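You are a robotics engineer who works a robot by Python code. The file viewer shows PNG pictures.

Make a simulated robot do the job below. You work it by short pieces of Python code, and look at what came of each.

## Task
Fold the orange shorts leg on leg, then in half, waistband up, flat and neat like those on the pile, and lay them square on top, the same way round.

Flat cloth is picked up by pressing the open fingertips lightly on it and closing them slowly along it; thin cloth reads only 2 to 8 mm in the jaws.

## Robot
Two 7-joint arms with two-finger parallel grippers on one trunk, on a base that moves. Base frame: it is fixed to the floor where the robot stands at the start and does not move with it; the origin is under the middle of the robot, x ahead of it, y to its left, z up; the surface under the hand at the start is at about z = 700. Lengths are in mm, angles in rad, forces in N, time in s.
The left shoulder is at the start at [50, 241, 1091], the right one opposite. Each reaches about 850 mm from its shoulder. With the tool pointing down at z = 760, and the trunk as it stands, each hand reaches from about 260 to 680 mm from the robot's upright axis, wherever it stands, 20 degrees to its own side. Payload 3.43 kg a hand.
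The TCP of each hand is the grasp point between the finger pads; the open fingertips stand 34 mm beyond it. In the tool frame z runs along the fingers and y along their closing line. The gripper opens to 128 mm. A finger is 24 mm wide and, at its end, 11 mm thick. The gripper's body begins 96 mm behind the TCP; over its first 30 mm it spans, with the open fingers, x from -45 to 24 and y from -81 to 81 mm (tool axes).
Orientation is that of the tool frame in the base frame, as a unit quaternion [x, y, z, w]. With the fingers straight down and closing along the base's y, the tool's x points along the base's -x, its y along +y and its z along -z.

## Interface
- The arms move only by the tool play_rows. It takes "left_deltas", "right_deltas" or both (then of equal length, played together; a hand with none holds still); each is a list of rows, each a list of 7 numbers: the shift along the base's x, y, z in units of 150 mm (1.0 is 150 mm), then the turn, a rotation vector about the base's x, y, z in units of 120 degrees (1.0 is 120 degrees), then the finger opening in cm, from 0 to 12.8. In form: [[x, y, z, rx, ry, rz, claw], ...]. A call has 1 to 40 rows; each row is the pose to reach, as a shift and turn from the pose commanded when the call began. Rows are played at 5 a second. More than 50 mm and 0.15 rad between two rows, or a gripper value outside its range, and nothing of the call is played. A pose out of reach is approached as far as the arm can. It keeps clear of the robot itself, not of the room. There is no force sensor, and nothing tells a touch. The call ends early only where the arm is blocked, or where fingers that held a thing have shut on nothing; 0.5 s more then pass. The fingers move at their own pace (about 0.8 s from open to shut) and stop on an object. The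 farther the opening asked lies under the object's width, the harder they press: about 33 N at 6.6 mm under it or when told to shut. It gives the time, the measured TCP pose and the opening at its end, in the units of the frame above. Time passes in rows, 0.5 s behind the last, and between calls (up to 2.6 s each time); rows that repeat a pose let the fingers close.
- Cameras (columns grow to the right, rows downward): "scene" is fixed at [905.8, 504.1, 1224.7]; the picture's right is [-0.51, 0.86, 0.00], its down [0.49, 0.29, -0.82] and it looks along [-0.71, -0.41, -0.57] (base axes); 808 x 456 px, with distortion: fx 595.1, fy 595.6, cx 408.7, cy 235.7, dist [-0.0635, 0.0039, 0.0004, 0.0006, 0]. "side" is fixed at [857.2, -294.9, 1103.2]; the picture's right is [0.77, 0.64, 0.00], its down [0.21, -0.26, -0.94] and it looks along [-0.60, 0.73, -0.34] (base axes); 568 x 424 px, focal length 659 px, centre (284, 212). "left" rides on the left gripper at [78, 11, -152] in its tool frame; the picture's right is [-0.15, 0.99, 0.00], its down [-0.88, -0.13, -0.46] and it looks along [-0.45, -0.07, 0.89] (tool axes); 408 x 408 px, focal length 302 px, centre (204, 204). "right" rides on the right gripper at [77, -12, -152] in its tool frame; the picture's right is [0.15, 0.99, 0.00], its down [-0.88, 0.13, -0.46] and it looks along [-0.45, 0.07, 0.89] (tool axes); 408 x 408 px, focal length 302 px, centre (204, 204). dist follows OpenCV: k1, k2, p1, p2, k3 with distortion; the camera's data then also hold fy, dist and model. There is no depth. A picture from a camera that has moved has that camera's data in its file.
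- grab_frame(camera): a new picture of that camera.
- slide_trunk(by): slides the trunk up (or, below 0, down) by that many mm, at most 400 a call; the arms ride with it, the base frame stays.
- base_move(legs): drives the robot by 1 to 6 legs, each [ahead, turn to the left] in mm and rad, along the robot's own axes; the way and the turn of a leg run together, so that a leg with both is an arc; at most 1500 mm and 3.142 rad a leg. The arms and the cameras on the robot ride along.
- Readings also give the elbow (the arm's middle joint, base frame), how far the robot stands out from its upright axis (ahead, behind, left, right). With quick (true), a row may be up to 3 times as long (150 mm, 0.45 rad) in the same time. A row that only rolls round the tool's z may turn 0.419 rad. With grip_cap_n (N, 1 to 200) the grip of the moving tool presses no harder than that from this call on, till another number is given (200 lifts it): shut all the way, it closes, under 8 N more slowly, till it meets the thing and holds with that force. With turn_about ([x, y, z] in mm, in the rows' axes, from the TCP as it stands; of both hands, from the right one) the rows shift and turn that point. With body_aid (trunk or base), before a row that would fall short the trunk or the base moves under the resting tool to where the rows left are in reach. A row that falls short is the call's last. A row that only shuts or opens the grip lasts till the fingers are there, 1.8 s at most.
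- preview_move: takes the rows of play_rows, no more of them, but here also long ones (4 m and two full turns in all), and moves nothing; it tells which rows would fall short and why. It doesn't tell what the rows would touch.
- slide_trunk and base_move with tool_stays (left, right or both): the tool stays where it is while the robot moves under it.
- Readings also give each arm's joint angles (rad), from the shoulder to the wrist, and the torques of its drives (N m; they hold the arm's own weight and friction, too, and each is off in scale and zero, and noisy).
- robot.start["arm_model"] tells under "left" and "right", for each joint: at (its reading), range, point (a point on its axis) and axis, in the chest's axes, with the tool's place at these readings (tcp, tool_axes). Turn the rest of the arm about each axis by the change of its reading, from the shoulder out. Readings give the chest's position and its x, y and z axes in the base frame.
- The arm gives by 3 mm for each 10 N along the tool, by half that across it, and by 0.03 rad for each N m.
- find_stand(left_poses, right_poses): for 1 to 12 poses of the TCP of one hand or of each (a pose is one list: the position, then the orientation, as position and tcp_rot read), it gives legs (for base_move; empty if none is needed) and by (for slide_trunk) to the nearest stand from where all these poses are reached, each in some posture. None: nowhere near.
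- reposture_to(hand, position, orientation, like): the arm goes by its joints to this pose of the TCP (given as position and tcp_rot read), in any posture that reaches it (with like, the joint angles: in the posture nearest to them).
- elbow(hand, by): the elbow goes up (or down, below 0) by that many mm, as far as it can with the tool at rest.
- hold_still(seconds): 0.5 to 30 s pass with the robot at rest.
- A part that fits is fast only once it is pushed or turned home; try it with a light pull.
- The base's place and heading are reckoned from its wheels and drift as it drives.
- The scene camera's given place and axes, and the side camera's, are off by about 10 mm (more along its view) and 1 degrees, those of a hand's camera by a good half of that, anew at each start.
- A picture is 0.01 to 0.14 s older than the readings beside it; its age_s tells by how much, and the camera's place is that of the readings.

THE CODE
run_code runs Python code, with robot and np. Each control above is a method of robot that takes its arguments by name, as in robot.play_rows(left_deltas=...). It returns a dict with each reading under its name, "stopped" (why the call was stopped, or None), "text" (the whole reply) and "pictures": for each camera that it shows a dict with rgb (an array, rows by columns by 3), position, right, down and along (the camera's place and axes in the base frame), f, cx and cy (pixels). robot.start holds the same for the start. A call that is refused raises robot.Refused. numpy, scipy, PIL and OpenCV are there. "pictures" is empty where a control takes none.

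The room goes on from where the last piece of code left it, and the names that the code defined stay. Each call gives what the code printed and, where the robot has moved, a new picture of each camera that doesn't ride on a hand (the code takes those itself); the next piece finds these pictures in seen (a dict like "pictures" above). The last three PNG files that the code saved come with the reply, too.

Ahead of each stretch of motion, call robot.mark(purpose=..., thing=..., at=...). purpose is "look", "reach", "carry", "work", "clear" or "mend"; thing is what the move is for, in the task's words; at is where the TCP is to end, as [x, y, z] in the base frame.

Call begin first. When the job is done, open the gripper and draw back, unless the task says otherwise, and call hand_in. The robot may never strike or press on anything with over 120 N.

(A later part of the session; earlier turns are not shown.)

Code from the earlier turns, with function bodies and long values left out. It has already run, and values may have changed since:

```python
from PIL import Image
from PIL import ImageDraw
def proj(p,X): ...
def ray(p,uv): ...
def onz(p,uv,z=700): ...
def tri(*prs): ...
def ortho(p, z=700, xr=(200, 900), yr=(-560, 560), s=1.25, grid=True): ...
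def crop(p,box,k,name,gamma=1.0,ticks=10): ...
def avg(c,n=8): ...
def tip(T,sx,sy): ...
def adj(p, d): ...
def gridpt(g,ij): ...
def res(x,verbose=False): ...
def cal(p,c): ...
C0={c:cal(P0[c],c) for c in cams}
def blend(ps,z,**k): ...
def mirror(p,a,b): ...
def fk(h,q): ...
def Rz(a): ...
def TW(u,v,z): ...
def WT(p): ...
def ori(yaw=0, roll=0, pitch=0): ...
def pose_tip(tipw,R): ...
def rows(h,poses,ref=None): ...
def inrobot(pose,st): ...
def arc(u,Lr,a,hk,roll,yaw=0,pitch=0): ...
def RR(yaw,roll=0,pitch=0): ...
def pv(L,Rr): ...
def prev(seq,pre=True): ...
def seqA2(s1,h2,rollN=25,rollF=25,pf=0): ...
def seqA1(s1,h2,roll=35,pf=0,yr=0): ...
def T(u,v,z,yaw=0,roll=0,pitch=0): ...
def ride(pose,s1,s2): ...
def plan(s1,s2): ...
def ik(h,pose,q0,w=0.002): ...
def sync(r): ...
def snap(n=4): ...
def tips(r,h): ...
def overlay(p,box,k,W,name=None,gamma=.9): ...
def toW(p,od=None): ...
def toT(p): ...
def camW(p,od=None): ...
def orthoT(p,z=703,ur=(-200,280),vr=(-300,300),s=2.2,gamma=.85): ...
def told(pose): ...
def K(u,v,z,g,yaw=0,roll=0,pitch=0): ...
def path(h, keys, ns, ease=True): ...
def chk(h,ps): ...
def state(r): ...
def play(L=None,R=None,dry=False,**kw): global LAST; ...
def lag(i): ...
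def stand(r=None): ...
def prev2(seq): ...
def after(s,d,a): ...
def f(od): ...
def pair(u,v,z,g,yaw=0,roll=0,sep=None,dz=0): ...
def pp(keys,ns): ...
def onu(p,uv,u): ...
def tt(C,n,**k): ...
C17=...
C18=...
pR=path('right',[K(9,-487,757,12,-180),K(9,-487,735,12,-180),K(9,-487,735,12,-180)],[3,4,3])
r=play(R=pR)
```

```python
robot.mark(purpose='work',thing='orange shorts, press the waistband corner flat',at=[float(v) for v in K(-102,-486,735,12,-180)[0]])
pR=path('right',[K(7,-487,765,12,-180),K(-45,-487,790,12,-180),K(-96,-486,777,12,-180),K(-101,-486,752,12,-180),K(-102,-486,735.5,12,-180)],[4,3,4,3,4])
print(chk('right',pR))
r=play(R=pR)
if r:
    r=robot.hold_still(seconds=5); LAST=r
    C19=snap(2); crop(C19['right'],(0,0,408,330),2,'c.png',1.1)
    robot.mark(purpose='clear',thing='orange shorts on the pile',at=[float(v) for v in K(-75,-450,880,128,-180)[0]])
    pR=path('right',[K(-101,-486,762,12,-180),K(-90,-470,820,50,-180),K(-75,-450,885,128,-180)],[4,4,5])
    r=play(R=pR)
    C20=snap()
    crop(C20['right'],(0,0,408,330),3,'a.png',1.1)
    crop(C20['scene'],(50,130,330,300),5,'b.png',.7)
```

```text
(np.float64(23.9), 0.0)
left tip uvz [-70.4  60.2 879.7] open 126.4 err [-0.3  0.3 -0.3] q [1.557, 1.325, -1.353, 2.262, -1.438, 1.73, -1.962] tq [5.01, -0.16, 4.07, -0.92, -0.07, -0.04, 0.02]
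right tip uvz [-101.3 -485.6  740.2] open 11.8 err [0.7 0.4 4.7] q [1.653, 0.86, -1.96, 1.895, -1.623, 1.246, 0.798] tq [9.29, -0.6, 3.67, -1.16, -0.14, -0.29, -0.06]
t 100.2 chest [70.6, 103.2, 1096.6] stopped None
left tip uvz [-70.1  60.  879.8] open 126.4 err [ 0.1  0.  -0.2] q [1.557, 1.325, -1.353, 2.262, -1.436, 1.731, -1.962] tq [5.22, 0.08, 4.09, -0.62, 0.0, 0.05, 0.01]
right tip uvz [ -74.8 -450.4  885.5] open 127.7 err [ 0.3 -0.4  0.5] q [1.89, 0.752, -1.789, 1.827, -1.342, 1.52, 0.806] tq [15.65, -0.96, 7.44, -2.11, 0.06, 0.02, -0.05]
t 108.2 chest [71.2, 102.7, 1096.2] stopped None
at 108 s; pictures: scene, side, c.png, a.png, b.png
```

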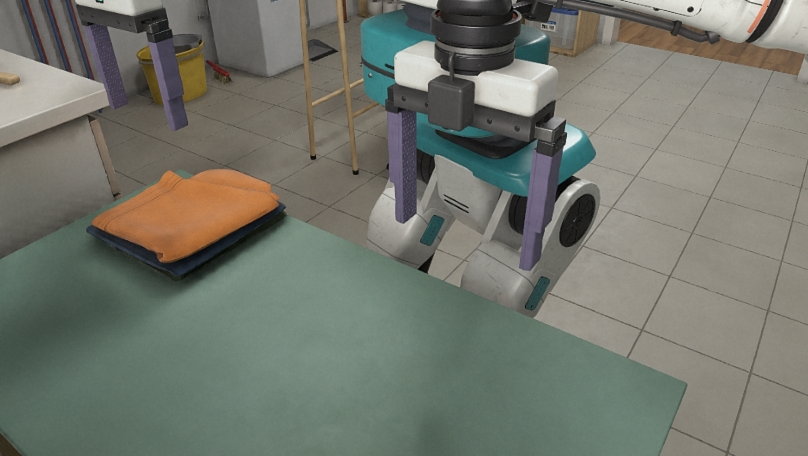

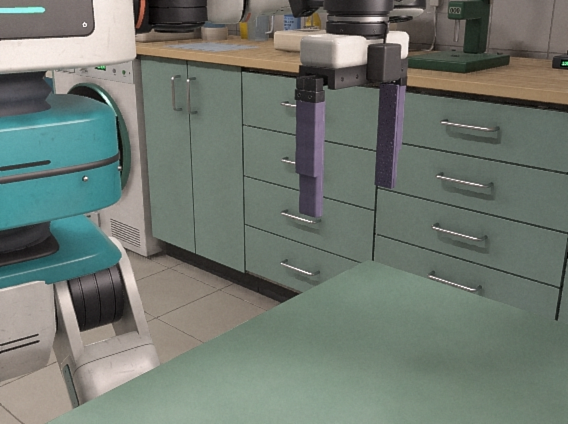

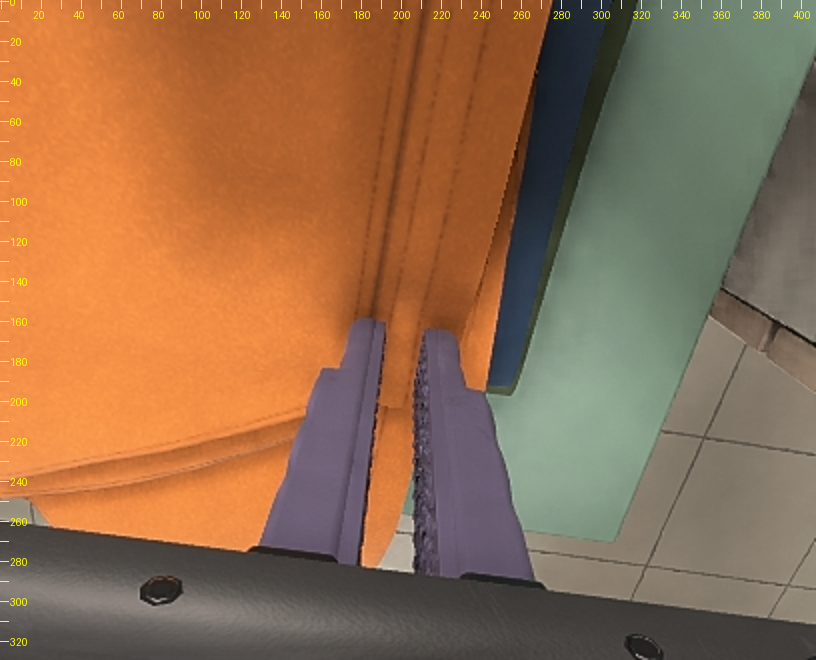

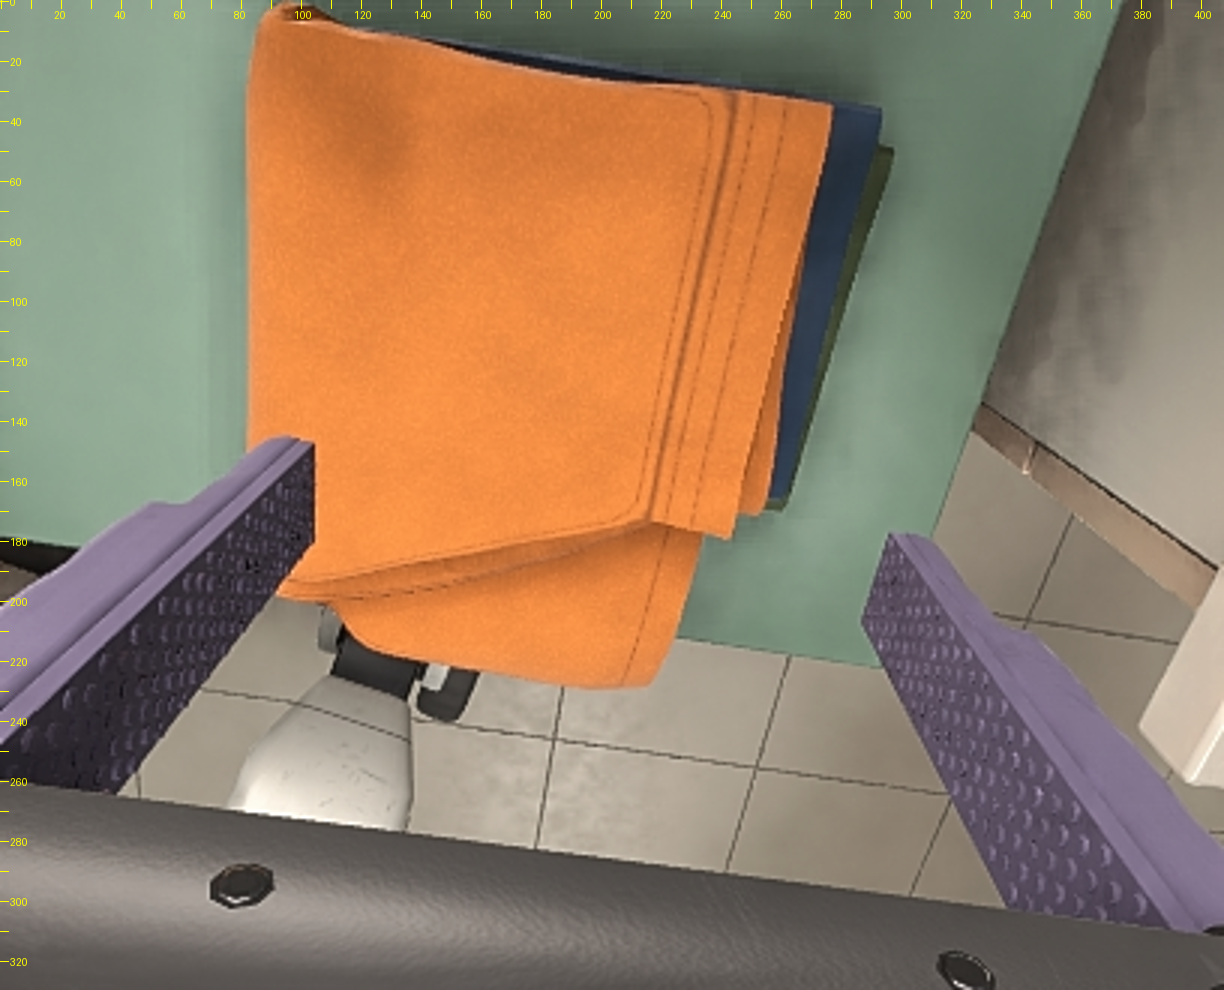

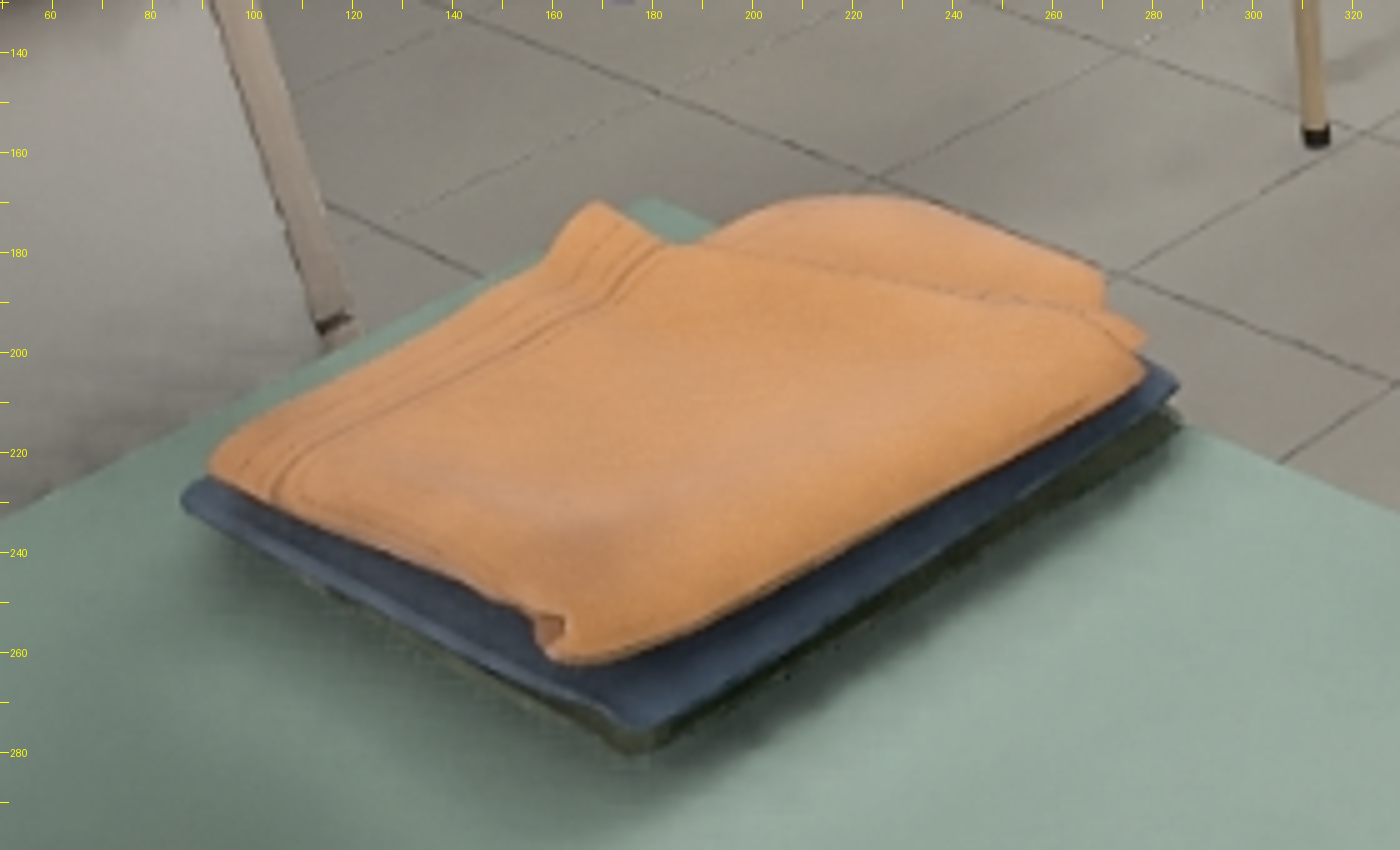

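```python
tt(C20,'wb side corner',scene=(169,169.5),right=(242.5,179.5))
tt(C20,'wb seam side',scene=(182,178.5),right=(216,173))
tt(C20,'wb far end',scene=(91,223),right=(276.5,34))
tt(C20,'fold far corner',scene=(163,261),right=(88,4))
tt(C20,'fold near corner',scene=(278.5,196),right=(92,197))
tt(C20,'hem outer corner',scene=(208,170),right=(215,228))
tt(C20,'blue far corner',scene=(86,228.5),right=(293,36))
im=orthoT(camW(C20['right']),740,ur=(-250,70),vr=(-590,-280),s=3.2,gamma=1.1); dr=ImageDraw.Draw(im)
blue=[(21,-319),(27,-531),(-113,-532),(-113,-498),(-138,-468),(-190,-468),(-203,-455),(-186,-320),(21,-319)]
dr.line([((-280-v)*3.2,(70-u)*3.2) for u,v in blue],fill=(0,255,255),width=2); im.save('o1.png')
d=np.abs(C20['scene']['rgb'].astype(float)-C0['scene']['rgb']).mean(-1)
a=crop(C0['scene'],(70,160,310,295),3,None,.7); b=crop(C20['scene'],(70,160,310,295),3,None,.7)
im=Image.new('RGB',(a.width*2,a.height)); im.paste(a,(0,0)); im.paste(b,(a.width,0)); im.save('a.png')
```

```text
wb side corner [-119.4 -505.3  763.8] [1.0, 1.0]
wb seam side [-119.5 -475.3  756.5] [0.8, 0.8]
wb far end [  25.5 -508.8  739.8] [0.2, 0.2]
fold far corner [  22.9 -331.3  745.7] [3.1, 3.1]
fold near corner [-184.1 -329.9  739.4] [0.3, 0.3]
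hem outer corner [-190.4 -491.3  741.8] [10.4, 10.4]
blue far corner [  27.4 -529.2  723.2] [0.0, 0.0]
at 108 s; pictures: o1.png, a.png
```

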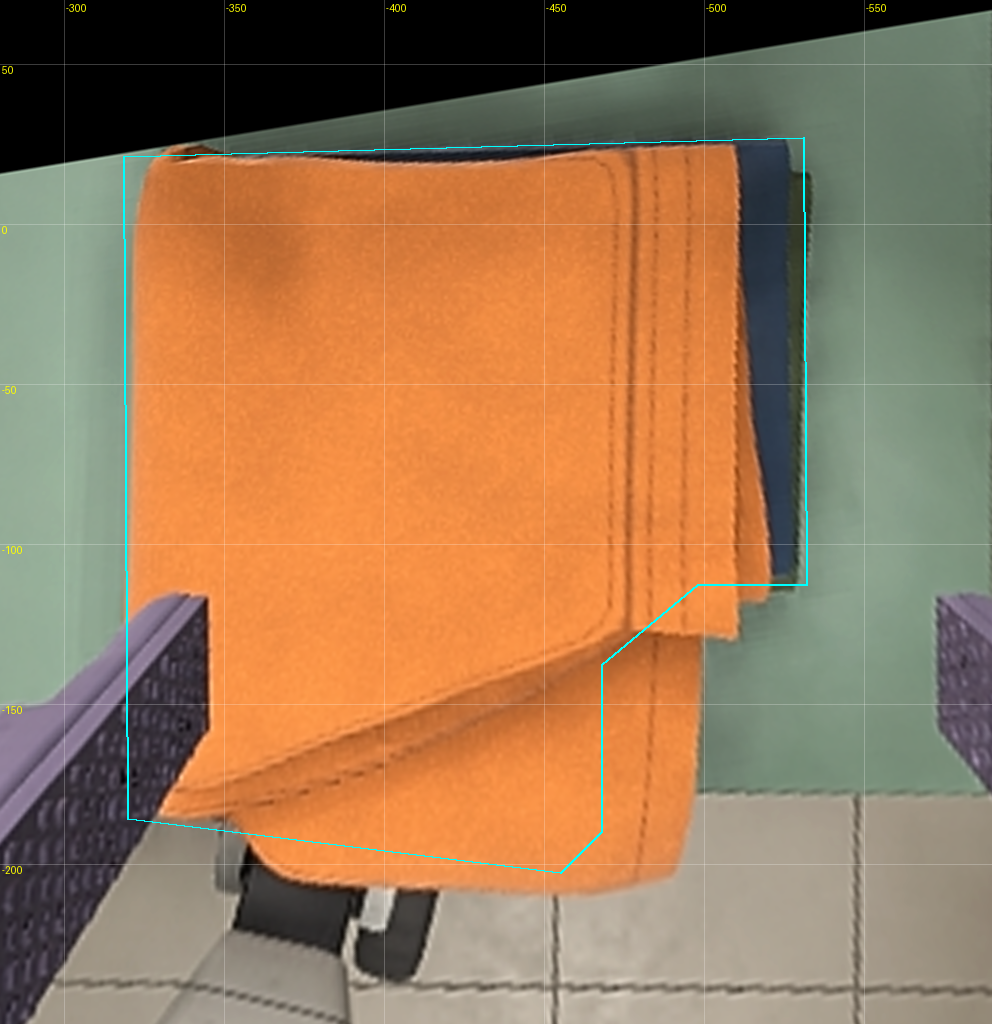

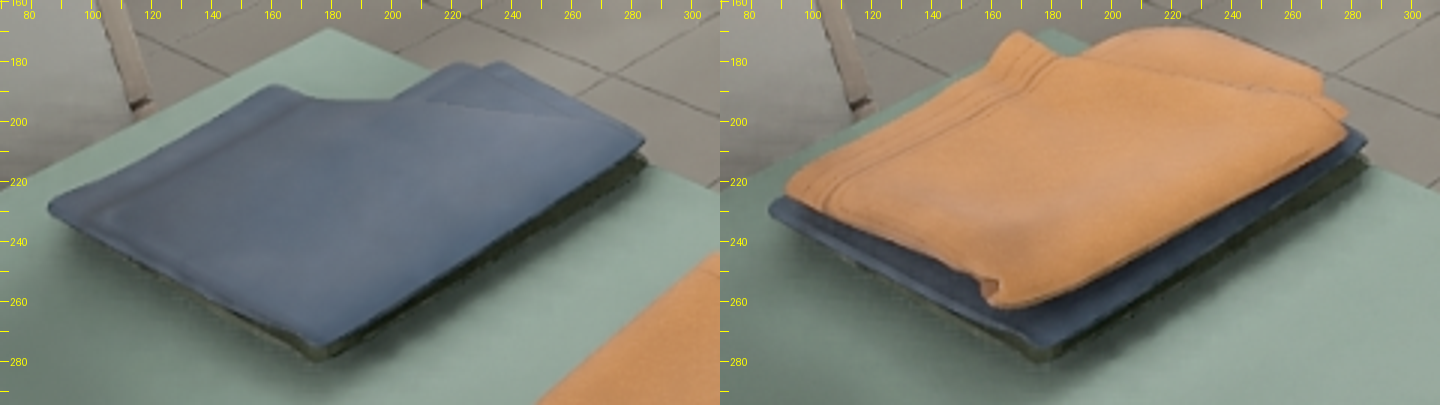

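Request:
hand_in()

```text
Handed in.
```

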